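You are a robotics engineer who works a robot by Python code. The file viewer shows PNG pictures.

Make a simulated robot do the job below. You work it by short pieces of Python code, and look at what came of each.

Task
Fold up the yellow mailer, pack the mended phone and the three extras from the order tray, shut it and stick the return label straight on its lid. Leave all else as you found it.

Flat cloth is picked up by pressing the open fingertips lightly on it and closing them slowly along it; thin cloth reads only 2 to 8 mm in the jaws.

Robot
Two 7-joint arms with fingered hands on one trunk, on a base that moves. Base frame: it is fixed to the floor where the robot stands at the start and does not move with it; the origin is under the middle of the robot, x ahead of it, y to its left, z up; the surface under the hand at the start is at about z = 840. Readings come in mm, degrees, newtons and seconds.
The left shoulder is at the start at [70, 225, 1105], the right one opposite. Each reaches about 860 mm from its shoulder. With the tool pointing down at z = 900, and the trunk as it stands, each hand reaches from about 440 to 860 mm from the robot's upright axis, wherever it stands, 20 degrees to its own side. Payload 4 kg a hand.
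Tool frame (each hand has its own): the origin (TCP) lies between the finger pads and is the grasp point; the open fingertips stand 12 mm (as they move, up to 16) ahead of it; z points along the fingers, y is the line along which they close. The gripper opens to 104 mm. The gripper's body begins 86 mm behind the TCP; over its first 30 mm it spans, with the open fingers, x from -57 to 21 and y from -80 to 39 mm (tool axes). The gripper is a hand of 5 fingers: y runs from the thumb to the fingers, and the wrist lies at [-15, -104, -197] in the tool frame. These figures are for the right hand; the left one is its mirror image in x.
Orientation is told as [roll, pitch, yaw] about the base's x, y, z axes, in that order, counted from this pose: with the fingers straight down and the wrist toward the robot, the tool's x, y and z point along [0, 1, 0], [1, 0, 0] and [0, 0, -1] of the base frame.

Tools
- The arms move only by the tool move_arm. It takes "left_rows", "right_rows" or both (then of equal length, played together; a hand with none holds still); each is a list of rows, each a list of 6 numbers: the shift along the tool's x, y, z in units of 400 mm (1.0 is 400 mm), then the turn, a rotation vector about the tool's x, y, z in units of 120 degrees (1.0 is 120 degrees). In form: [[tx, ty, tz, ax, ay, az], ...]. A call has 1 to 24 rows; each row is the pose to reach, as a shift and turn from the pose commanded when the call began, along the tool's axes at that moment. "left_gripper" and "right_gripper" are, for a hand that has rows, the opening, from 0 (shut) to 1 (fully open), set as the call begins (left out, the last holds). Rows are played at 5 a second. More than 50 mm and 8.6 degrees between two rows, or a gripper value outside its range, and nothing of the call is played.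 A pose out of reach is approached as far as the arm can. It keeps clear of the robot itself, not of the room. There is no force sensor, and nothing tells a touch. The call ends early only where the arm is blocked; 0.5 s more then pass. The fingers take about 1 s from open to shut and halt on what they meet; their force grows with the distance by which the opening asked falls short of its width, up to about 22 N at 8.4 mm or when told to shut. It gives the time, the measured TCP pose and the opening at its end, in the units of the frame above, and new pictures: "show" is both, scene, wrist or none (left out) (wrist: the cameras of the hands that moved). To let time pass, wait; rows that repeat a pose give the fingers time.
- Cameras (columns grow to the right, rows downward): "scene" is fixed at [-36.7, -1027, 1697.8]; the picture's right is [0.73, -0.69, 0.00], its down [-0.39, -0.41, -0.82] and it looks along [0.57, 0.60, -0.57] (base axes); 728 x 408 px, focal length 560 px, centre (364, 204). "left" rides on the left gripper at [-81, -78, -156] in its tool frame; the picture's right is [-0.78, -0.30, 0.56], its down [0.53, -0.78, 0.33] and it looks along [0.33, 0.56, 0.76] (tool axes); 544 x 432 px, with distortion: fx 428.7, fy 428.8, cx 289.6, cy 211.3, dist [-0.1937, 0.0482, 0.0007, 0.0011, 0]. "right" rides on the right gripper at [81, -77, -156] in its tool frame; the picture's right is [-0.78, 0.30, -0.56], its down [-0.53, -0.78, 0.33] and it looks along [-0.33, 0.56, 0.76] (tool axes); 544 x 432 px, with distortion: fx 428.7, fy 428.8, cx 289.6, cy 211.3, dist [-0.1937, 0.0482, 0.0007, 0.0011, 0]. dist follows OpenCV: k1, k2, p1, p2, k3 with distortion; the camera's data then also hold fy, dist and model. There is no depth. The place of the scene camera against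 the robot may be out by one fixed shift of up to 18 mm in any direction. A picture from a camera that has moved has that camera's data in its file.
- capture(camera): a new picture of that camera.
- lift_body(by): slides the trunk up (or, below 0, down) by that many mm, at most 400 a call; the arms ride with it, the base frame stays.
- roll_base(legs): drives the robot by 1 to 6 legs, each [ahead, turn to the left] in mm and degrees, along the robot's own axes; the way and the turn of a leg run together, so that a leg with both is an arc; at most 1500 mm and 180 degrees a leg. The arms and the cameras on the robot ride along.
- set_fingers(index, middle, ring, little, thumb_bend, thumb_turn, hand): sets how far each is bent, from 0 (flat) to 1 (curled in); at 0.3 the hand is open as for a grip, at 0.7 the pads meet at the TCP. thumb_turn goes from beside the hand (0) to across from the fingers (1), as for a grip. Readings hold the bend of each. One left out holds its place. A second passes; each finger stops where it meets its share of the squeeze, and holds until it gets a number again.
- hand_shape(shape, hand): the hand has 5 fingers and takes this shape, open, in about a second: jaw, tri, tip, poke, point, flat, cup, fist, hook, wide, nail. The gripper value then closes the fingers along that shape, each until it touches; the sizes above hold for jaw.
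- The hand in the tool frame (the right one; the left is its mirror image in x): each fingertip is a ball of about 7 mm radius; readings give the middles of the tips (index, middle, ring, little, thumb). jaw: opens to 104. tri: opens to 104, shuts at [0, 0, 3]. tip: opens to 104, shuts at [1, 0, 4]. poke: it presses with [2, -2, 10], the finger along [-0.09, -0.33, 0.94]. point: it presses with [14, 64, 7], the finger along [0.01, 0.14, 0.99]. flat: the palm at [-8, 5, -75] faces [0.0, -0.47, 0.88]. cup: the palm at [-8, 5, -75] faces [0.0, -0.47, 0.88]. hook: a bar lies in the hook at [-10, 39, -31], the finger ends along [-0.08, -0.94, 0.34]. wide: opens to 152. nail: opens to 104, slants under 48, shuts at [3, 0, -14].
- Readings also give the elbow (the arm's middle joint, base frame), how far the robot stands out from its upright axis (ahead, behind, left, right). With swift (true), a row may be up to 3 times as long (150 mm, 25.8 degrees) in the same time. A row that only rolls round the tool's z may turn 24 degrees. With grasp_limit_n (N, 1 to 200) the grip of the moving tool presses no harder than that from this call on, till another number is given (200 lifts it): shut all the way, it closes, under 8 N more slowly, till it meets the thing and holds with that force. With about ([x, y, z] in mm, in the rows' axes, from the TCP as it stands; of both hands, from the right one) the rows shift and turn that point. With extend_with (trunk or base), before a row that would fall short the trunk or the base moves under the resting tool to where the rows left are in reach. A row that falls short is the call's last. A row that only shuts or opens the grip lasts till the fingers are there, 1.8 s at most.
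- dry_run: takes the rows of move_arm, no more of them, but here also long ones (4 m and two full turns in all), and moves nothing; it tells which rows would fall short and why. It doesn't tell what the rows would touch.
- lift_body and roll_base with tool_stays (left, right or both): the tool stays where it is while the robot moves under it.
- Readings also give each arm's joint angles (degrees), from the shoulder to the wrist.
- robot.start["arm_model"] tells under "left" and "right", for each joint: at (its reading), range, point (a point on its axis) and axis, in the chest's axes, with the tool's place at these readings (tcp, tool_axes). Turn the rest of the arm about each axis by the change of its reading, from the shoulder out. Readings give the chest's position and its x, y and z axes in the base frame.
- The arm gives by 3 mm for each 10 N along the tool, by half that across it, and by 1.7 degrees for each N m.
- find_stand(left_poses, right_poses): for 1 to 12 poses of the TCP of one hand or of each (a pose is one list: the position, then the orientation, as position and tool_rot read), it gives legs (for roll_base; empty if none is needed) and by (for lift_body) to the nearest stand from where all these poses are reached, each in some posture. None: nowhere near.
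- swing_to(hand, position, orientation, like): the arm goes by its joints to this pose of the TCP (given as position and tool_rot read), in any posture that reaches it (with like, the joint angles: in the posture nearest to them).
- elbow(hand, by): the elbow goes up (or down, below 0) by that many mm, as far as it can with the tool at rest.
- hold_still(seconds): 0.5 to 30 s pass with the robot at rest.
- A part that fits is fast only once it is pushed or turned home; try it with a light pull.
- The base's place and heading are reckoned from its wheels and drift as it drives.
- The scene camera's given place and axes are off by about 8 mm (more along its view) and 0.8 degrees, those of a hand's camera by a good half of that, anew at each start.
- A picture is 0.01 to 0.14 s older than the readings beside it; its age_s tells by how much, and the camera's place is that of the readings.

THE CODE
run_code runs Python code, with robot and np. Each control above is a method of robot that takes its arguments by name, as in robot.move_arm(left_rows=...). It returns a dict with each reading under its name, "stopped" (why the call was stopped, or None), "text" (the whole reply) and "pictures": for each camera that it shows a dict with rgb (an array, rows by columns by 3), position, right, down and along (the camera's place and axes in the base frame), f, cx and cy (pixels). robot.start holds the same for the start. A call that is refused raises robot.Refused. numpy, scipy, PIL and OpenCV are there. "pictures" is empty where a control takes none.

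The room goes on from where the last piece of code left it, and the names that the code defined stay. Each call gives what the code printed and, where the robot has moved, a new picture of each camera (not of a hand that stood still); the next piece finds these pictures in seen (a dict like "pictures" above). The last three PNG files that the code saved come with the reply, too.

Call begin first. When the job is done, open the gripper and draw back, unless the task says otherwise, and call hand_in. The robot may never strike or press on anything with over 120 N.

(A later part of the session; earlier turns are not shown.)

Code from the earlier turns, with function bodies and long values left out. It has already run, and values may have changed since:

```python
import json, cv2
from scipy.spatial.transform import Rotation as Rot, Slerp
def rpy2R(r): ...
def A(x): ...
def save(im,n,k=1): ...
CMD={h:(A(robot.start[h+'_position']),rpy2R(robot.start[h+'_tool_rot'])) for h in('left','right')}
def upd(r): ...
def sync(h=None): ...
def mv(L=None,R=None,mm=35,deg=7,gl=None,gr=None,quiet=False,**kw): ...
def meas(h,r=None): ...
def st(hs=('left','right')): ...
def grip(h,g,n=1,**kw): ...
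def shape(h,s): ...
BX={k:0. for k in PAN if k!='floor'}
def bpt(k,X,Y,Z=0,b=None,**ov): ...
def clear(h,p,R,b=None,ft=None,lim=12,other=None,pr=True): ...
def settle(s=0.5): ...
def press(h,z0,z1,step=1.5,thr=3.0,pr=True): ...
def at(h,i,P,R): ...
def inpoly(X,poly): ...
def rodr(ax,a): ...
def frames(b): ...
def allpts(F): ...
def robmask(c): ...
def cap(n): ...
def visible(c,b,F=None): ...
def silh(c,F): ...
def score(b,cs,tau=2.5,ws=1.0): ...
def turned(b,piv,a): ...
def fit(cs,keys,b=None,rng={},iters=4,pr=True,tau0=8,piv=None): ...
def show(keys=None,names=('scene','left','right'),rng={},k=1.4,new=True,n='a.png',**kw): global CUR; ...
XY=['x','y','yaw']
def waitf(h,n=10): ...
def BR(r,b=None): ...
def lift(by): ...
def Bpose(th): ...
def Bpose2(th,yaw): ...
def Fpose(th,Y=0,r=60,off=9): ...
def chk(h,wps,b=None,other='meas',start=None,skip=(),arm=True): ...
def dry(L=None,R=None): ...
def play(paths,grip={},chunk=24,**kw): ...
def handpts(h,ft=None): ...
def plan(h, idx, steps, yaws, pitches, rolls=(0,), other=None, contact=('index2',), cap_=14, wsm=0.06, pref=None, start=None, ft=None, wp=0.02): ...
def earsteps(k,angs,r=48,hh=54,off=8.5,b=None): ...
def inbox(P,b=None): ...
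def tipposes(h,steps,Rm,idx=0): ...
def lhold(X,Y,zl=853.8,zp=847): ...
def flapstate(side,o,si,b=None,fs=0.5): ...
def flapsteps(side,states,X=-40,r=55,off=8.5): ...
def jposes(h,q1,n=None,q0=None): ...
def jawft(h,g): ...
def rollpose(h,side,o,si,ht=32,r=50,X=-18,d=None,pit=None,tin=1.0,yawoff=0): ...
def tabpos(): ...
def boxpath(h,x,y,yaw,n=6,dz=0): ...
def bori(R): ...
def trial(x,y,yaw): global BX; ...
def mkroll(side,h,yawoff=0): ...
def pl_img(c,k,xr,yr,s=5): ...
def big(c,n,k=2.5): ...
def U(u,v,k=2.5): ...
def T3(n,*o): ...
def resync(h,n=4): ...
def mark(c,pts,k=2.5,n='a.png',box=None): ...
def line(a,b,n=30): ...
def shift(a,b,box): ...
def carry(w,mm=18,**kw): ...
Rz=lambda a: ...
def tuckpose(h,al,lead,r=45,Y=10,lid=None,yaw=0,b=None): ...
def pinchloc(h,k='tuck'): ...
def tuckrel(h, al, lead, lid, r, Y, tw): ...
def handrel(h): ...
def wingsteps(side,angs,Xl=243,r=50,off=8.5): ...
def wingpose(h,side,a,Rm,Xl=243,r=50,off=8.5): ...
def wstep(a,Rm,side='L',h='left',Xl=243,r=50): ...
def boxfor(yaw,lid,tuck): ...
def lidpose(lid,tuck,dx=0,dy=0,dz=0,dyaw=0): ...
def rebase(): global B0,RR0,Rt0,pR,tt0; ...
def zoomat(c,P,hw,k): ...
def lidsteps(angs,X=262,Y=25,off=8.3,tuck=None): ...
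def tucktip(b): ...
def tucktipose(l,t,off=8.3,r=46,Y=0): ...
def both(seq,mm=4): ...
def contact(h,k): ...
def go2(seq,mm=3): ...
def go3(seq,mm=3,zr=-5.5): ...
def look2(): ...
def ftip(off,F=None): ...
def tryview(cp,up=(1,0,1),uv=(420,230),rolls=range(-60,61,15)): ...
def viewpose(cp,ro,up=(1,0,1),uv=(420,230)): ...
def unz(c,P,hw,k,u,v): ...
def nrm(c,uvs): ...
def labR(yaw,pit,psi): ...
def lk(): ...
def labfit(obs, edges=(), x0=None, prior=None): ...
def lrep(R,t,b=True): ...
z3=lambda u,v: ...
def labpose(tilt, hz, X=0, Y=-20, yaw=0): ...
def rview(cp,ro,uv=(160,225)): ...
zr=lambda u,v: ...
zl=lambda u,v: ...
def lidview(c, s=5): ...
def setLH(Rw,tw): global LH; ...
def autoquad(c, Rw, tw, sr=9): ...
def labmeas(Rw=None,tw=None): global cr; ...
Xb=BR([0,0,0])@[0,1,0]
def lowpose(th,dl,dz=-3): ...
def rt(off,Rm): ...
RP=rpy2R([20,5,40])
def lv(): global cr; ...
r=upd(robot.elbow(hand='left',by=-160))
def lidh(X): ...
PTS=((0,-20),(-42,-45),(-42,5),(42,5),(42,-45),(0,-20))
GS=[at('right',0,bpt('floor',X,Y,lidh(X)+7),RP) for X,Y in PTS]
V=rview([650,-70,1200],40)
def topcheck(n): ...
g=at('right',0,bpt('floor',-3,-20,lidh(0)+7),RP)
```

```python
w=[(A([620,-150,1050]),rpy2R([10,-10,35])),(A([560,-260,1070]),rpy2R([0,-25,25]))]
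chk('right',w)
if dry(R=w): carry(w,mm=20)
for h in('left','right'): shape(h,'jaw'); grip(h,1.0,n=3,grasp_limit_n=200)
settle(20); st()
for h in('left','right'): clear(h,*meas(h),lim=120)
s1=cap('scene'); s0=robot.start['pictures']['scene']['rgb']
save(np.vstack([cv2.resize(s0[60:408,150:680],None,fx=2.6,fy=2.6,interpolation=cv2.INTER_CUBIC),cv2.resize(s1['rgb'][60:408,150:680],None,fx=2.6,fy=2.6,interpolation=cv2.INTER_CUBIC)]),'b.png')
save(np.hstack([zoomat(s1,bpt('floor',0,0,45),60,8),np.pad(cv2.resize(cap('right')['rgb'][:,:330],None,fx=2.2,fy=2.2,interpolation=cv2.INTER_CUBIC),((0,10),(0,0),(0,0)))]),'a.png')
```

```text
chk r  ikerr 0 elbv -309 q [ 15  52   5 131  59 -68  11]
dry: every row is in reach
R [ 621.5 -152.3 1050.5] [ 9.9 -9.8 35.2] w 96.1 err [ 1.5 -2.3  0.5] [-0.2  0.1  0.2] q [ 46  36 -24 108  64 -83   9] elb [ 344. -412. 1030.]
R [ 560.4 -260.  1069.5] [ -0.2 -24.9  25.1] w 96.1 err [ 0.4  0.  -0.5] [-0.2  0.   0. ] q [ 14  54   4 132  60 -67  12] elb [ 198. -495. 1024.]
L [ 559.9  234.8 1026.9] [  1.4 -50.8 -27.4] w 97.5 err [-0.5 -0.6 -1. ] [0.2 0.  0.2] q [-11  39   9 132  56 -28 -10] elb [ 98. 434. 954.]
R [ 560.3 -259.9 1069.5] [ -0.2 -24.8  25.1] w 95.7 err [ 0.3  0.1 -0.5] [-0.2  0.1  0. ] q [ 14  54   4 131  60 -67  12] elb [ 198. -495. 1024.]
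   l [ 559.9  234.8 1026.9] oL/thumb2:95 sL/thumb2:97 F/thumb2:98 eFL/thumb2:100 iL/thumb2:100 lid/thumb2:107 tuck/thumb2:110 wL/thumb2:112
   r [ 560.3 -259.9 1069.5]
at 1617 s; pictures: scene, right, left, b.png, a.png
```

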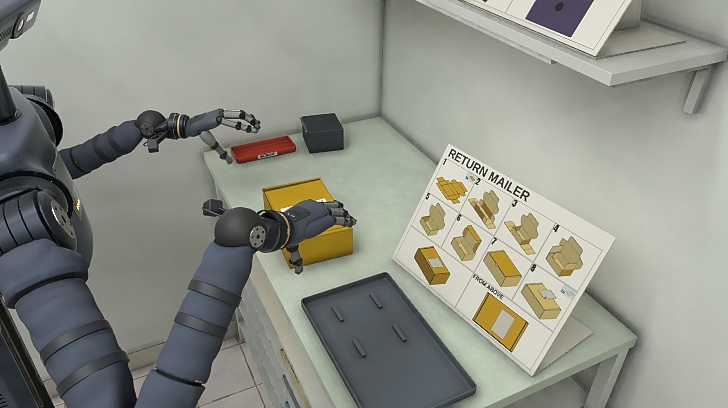

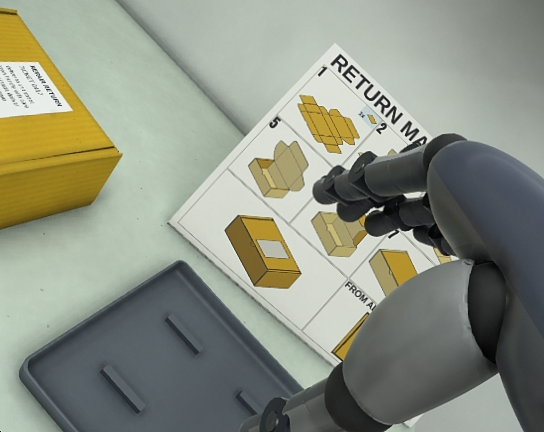

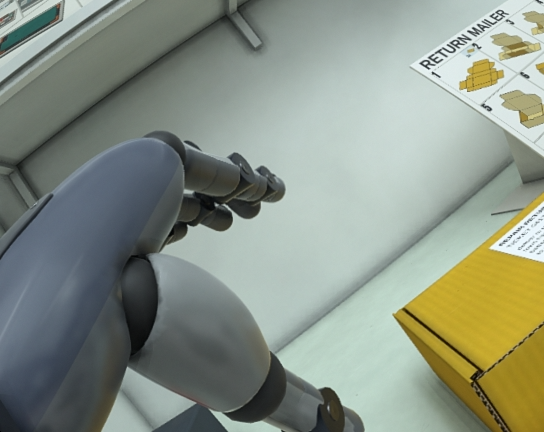

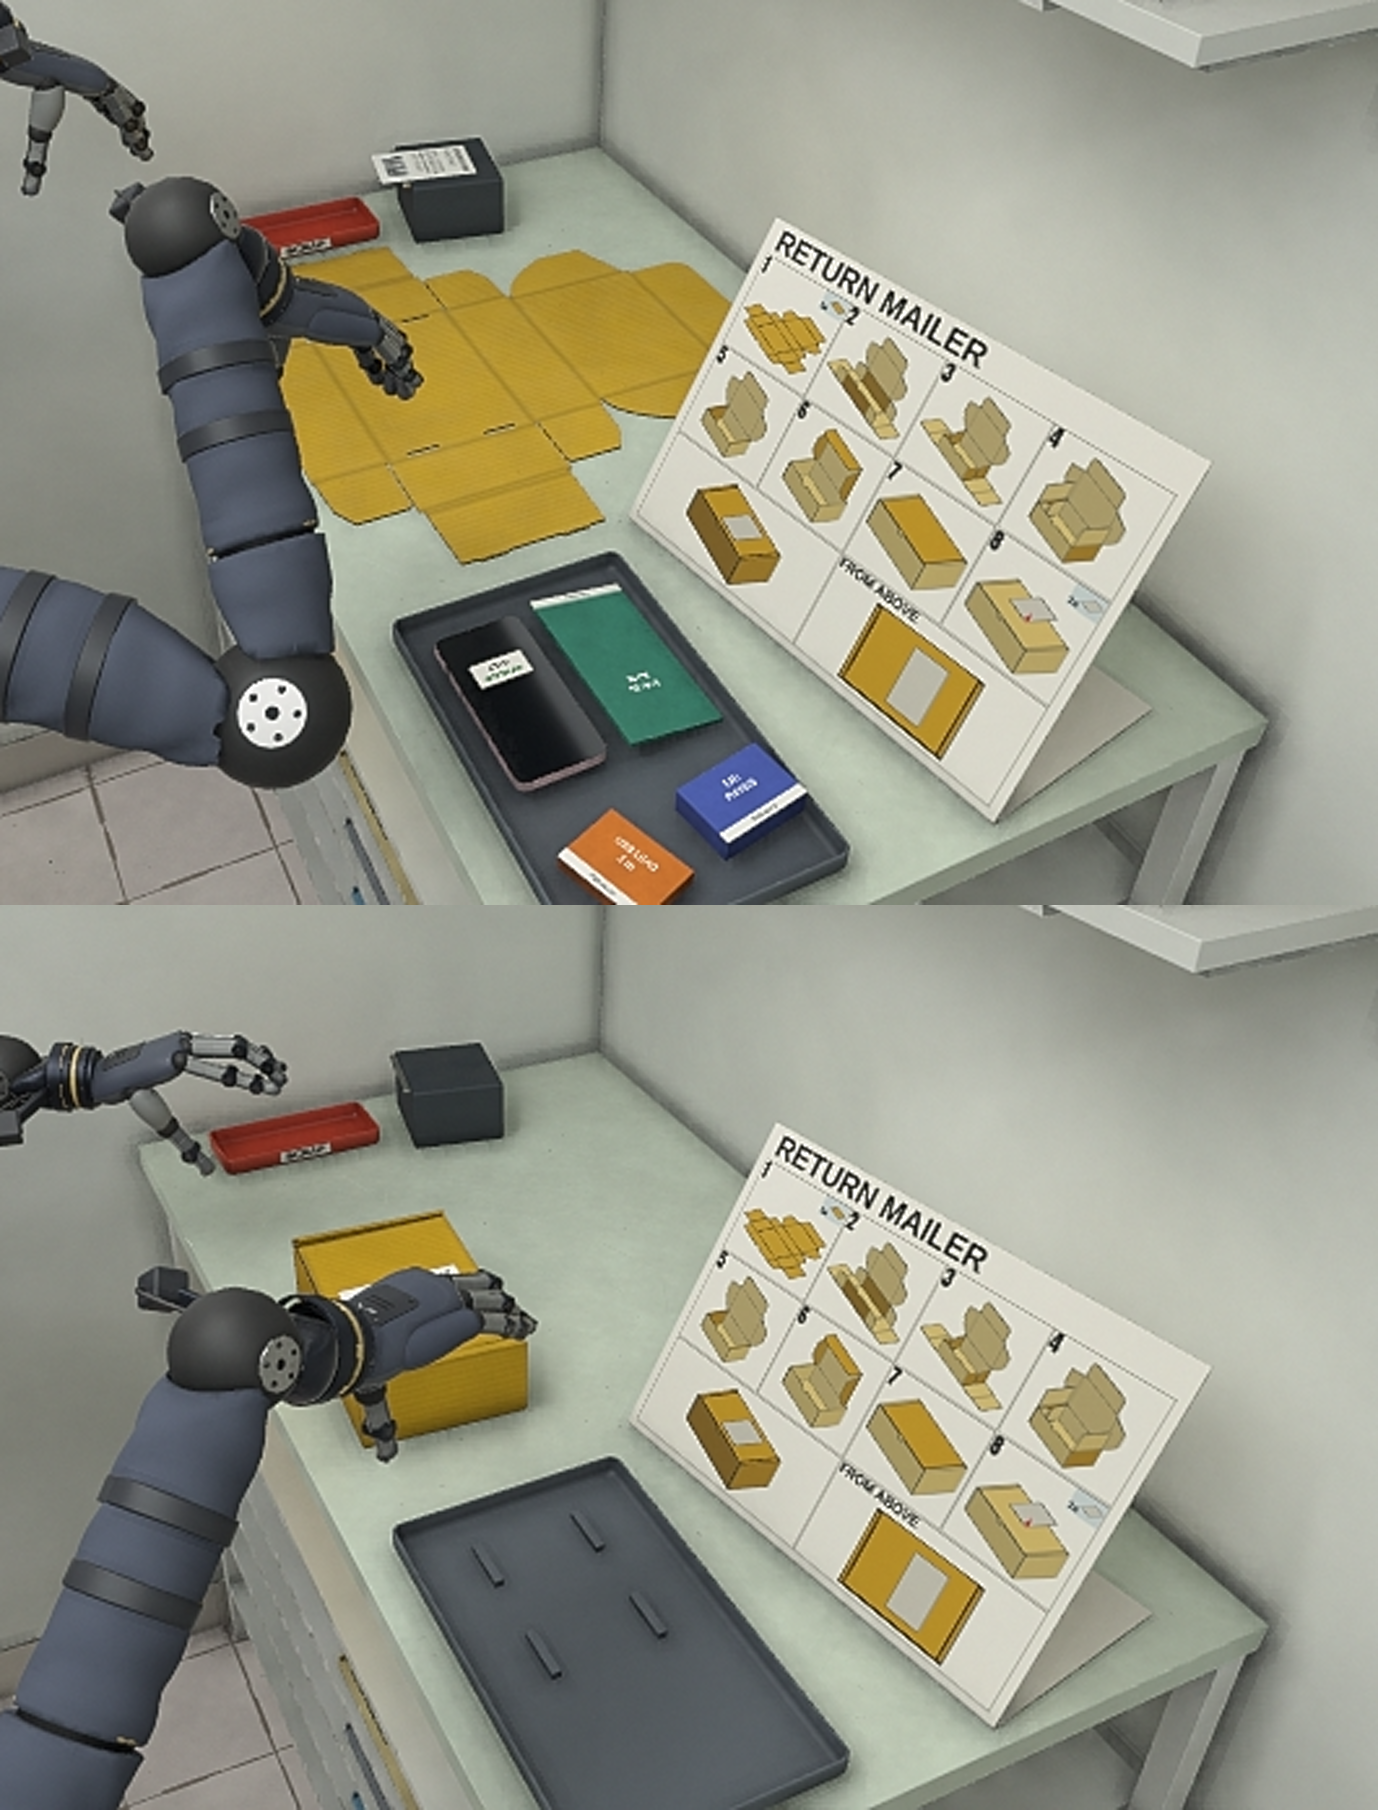

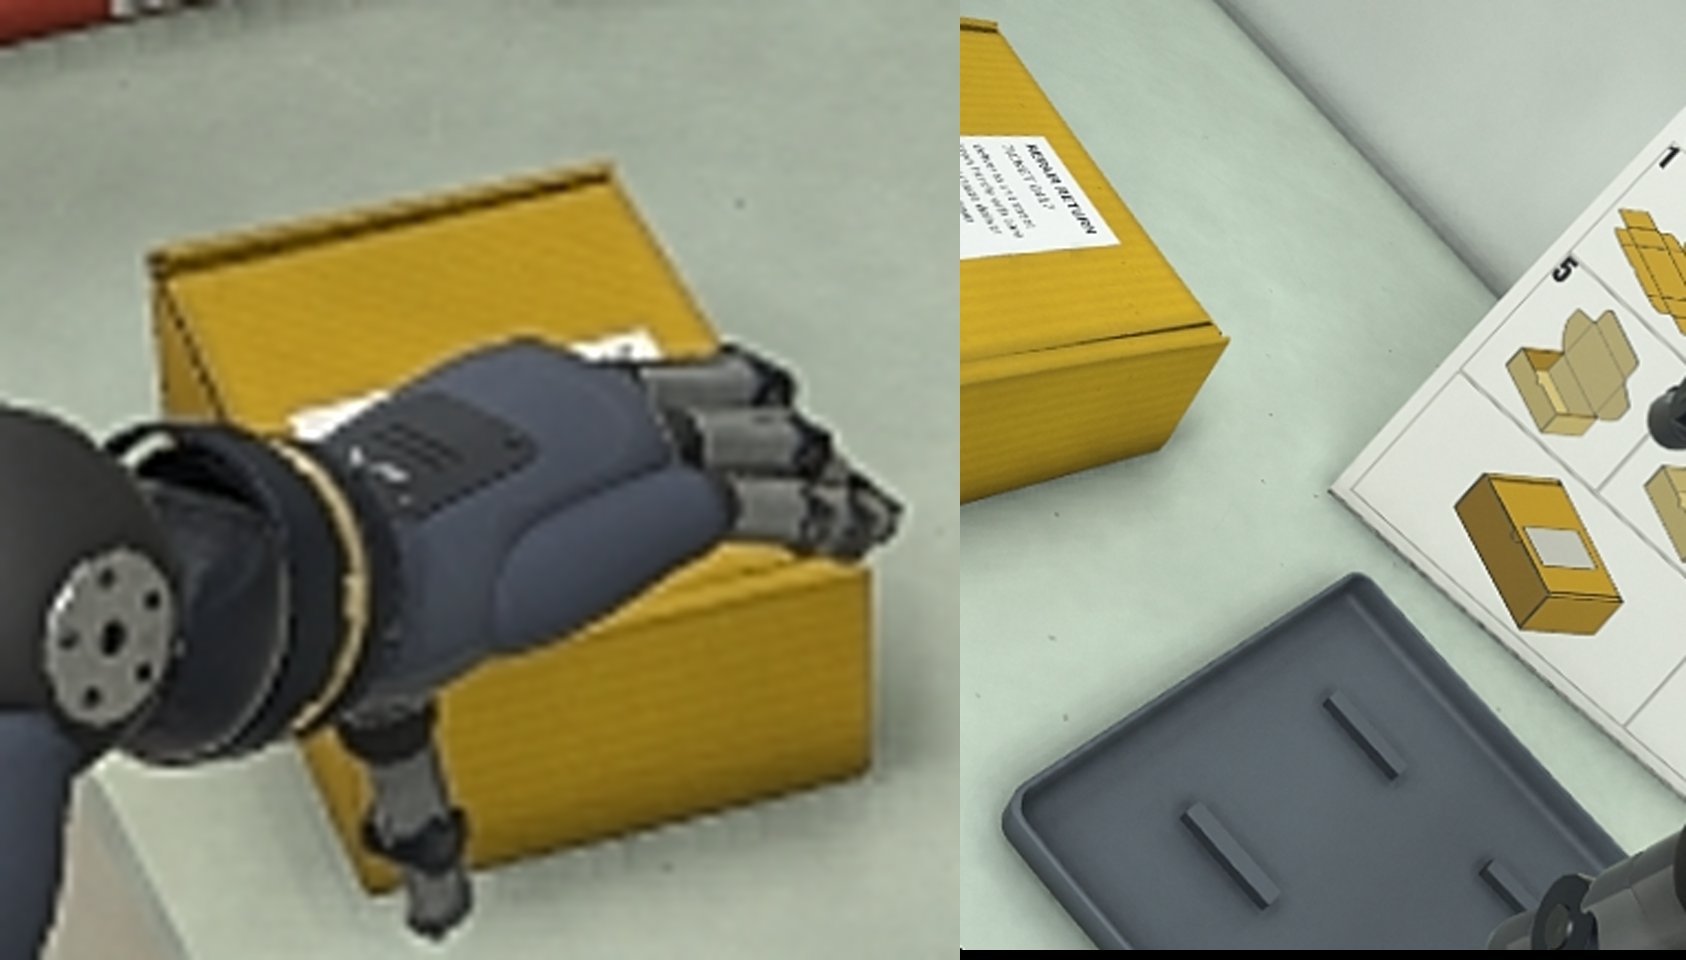

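```python
r=upd(robot.lift_body(by=120)); print(r['stopped']); sync()
w=(CMD['right'][0]+A([0,-120,-20]),CMD['right'][1]); chk('right',[w])
if dry(R=[w]): carry([w],mm=20)
settle(5); st()
for h in('left','right'): clear(h,*meas(h),lim=150)
save(zoomat(cap('scene'),bpt('floor',0,0,45),60,9),'a.png')
```

```text
None
chk r  ikerr 0 elbv -495 q [ -2  55  26 118  78 -64 -13]
dry: every row is in reach
R [ 558.2 -380.9 1170. ] [  0.  -24.9  25.2] w 95.7 err [-1.2 -1.1  0.5] [ 0.2 -0.   0.2] q [ -2  55  26 117  79 -64 -14] elb [ 142. -502. 1139.]
L [ 558.9  235.8 1148.6] [  1.3 -50.9 -27.4] w 97.5 err [-0.6  1.1  0.9] [-0.  -0.1  0. ] q [-11  39   9 132  56 -28 -10] elb [  98.  433. 1070.]
R [ 559.6 -379.  1170.1] [ -0.2 -24.8  25.2] w 95.7 err [0.2 0.8 0.6] [ 0.  -0.   0.1] q [ -2  55  26 118  78 -64 -13] elb [ 144. -496. 1142.]
   l [ 558.9  235.8 1148.6] 
   r [ 559.6 -379.  1170.1]
at 1628 s; pictures: scene, right, left, a.png
```

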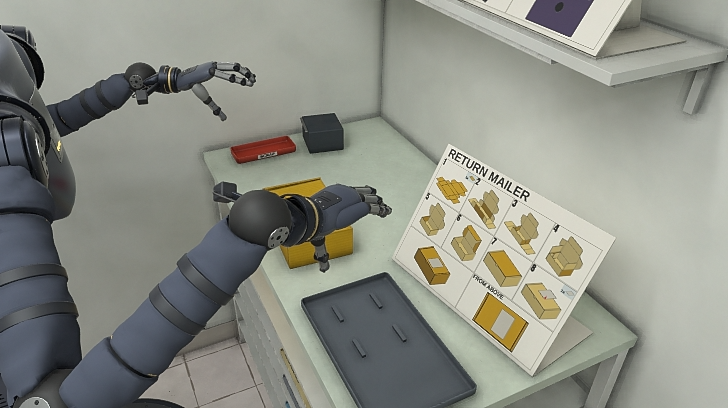

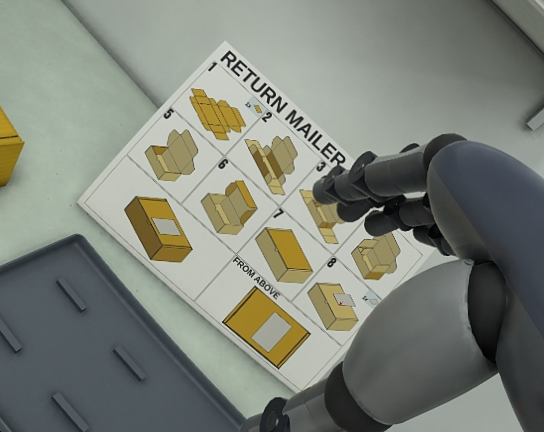

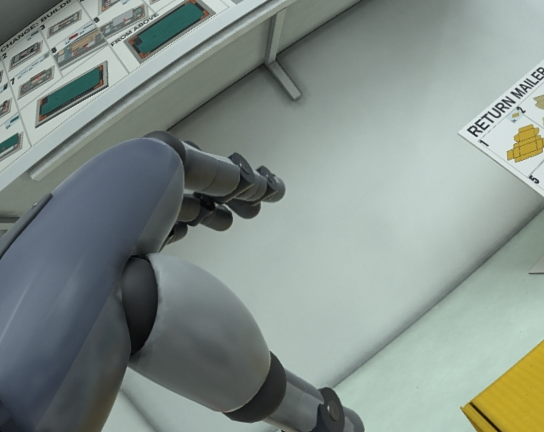

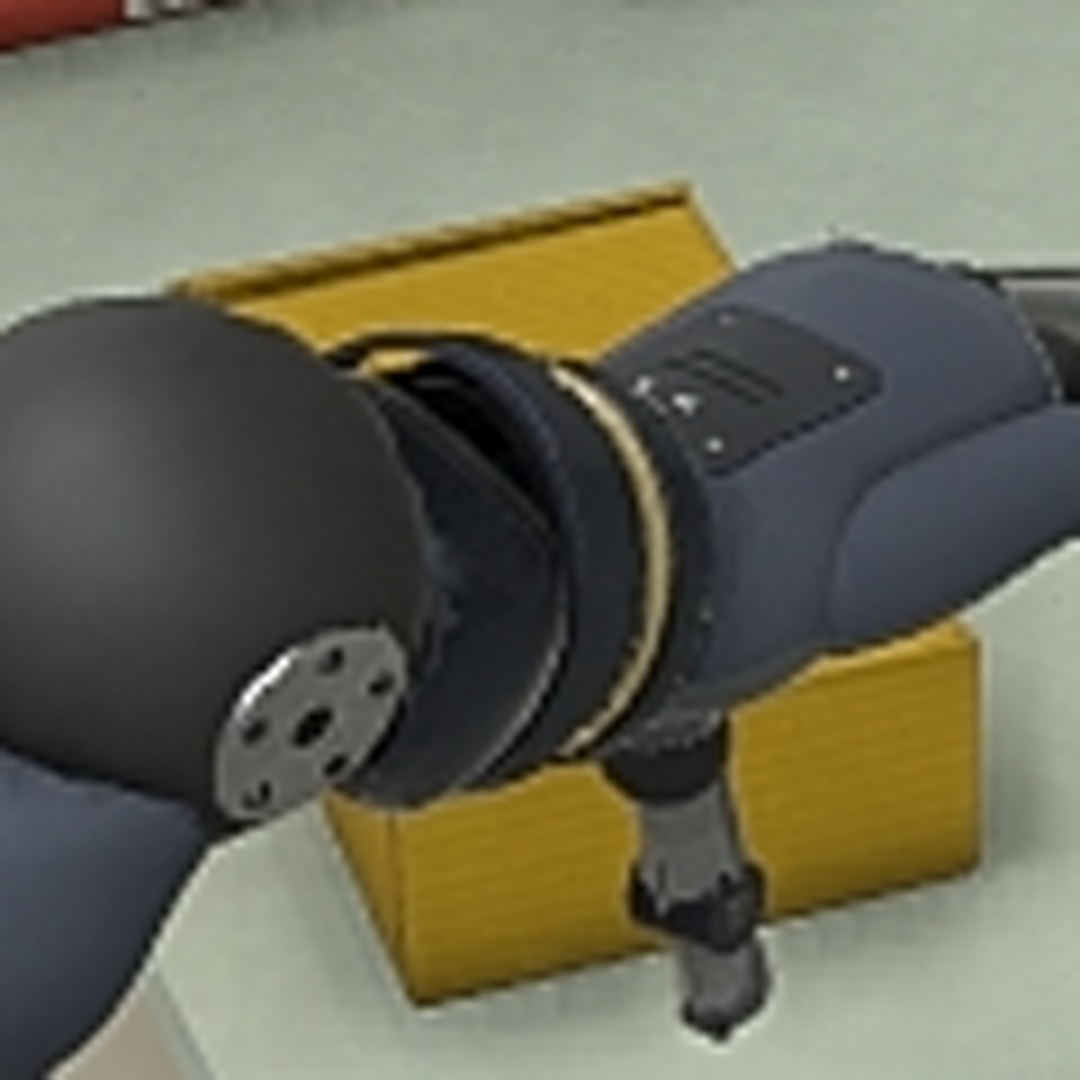

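```python
w=(A([570,-330,1330]),rpy2R([0,-40,20])); chk('right',[w])
if dry(R=[w]): mv(R=w,mm=20)
settle(3); save(zoomat(cap('scene'),bpt('floor',0,0,45),60,9),'a.png')
```

```text
chk r  ikerr 0 elbv -502 q [ 18  63  20 126  72 -60  12]
dry: every row is in reach
R [ 568.  -330.9 1331.9] [  0.  -39.7  20.1] w 95.7 err [-2.  -0.9  1.9] [-0.1  0.3  0.1] q [ 17  63  21 126  73 -61  12] elb [ 191. -524. 1194.]
at 1635 s; pictures: scene, right, a.png
```

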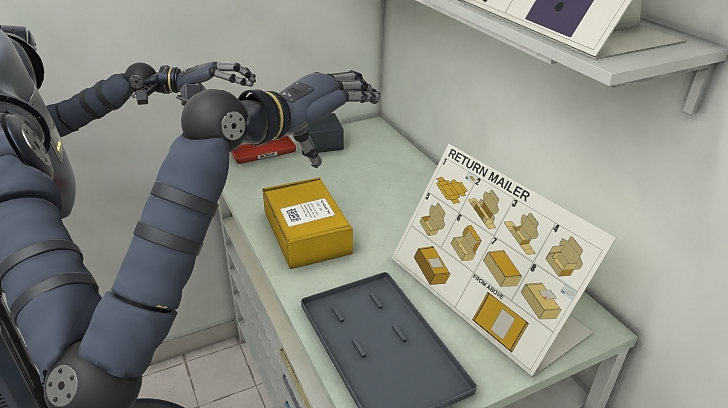

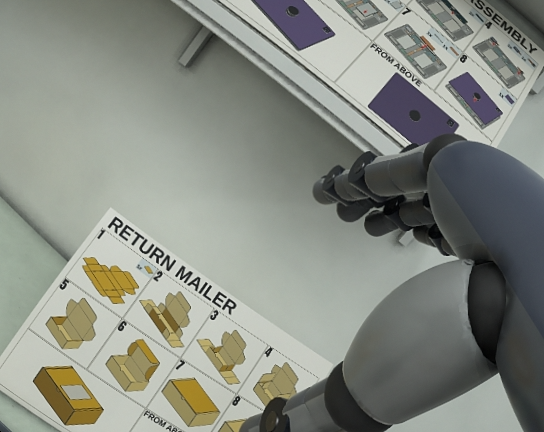

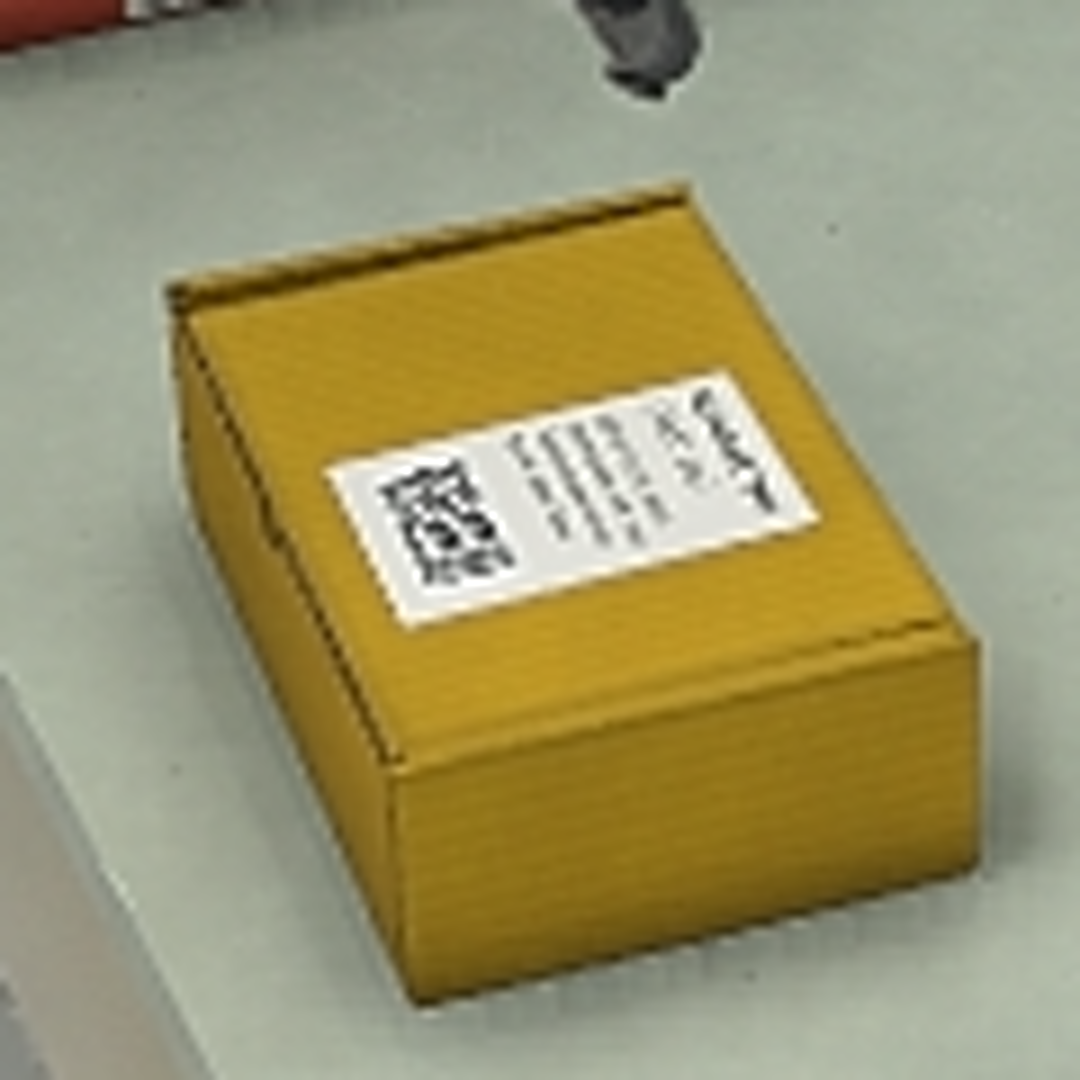

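Request:
hand_in()

```text
Handed in.
```

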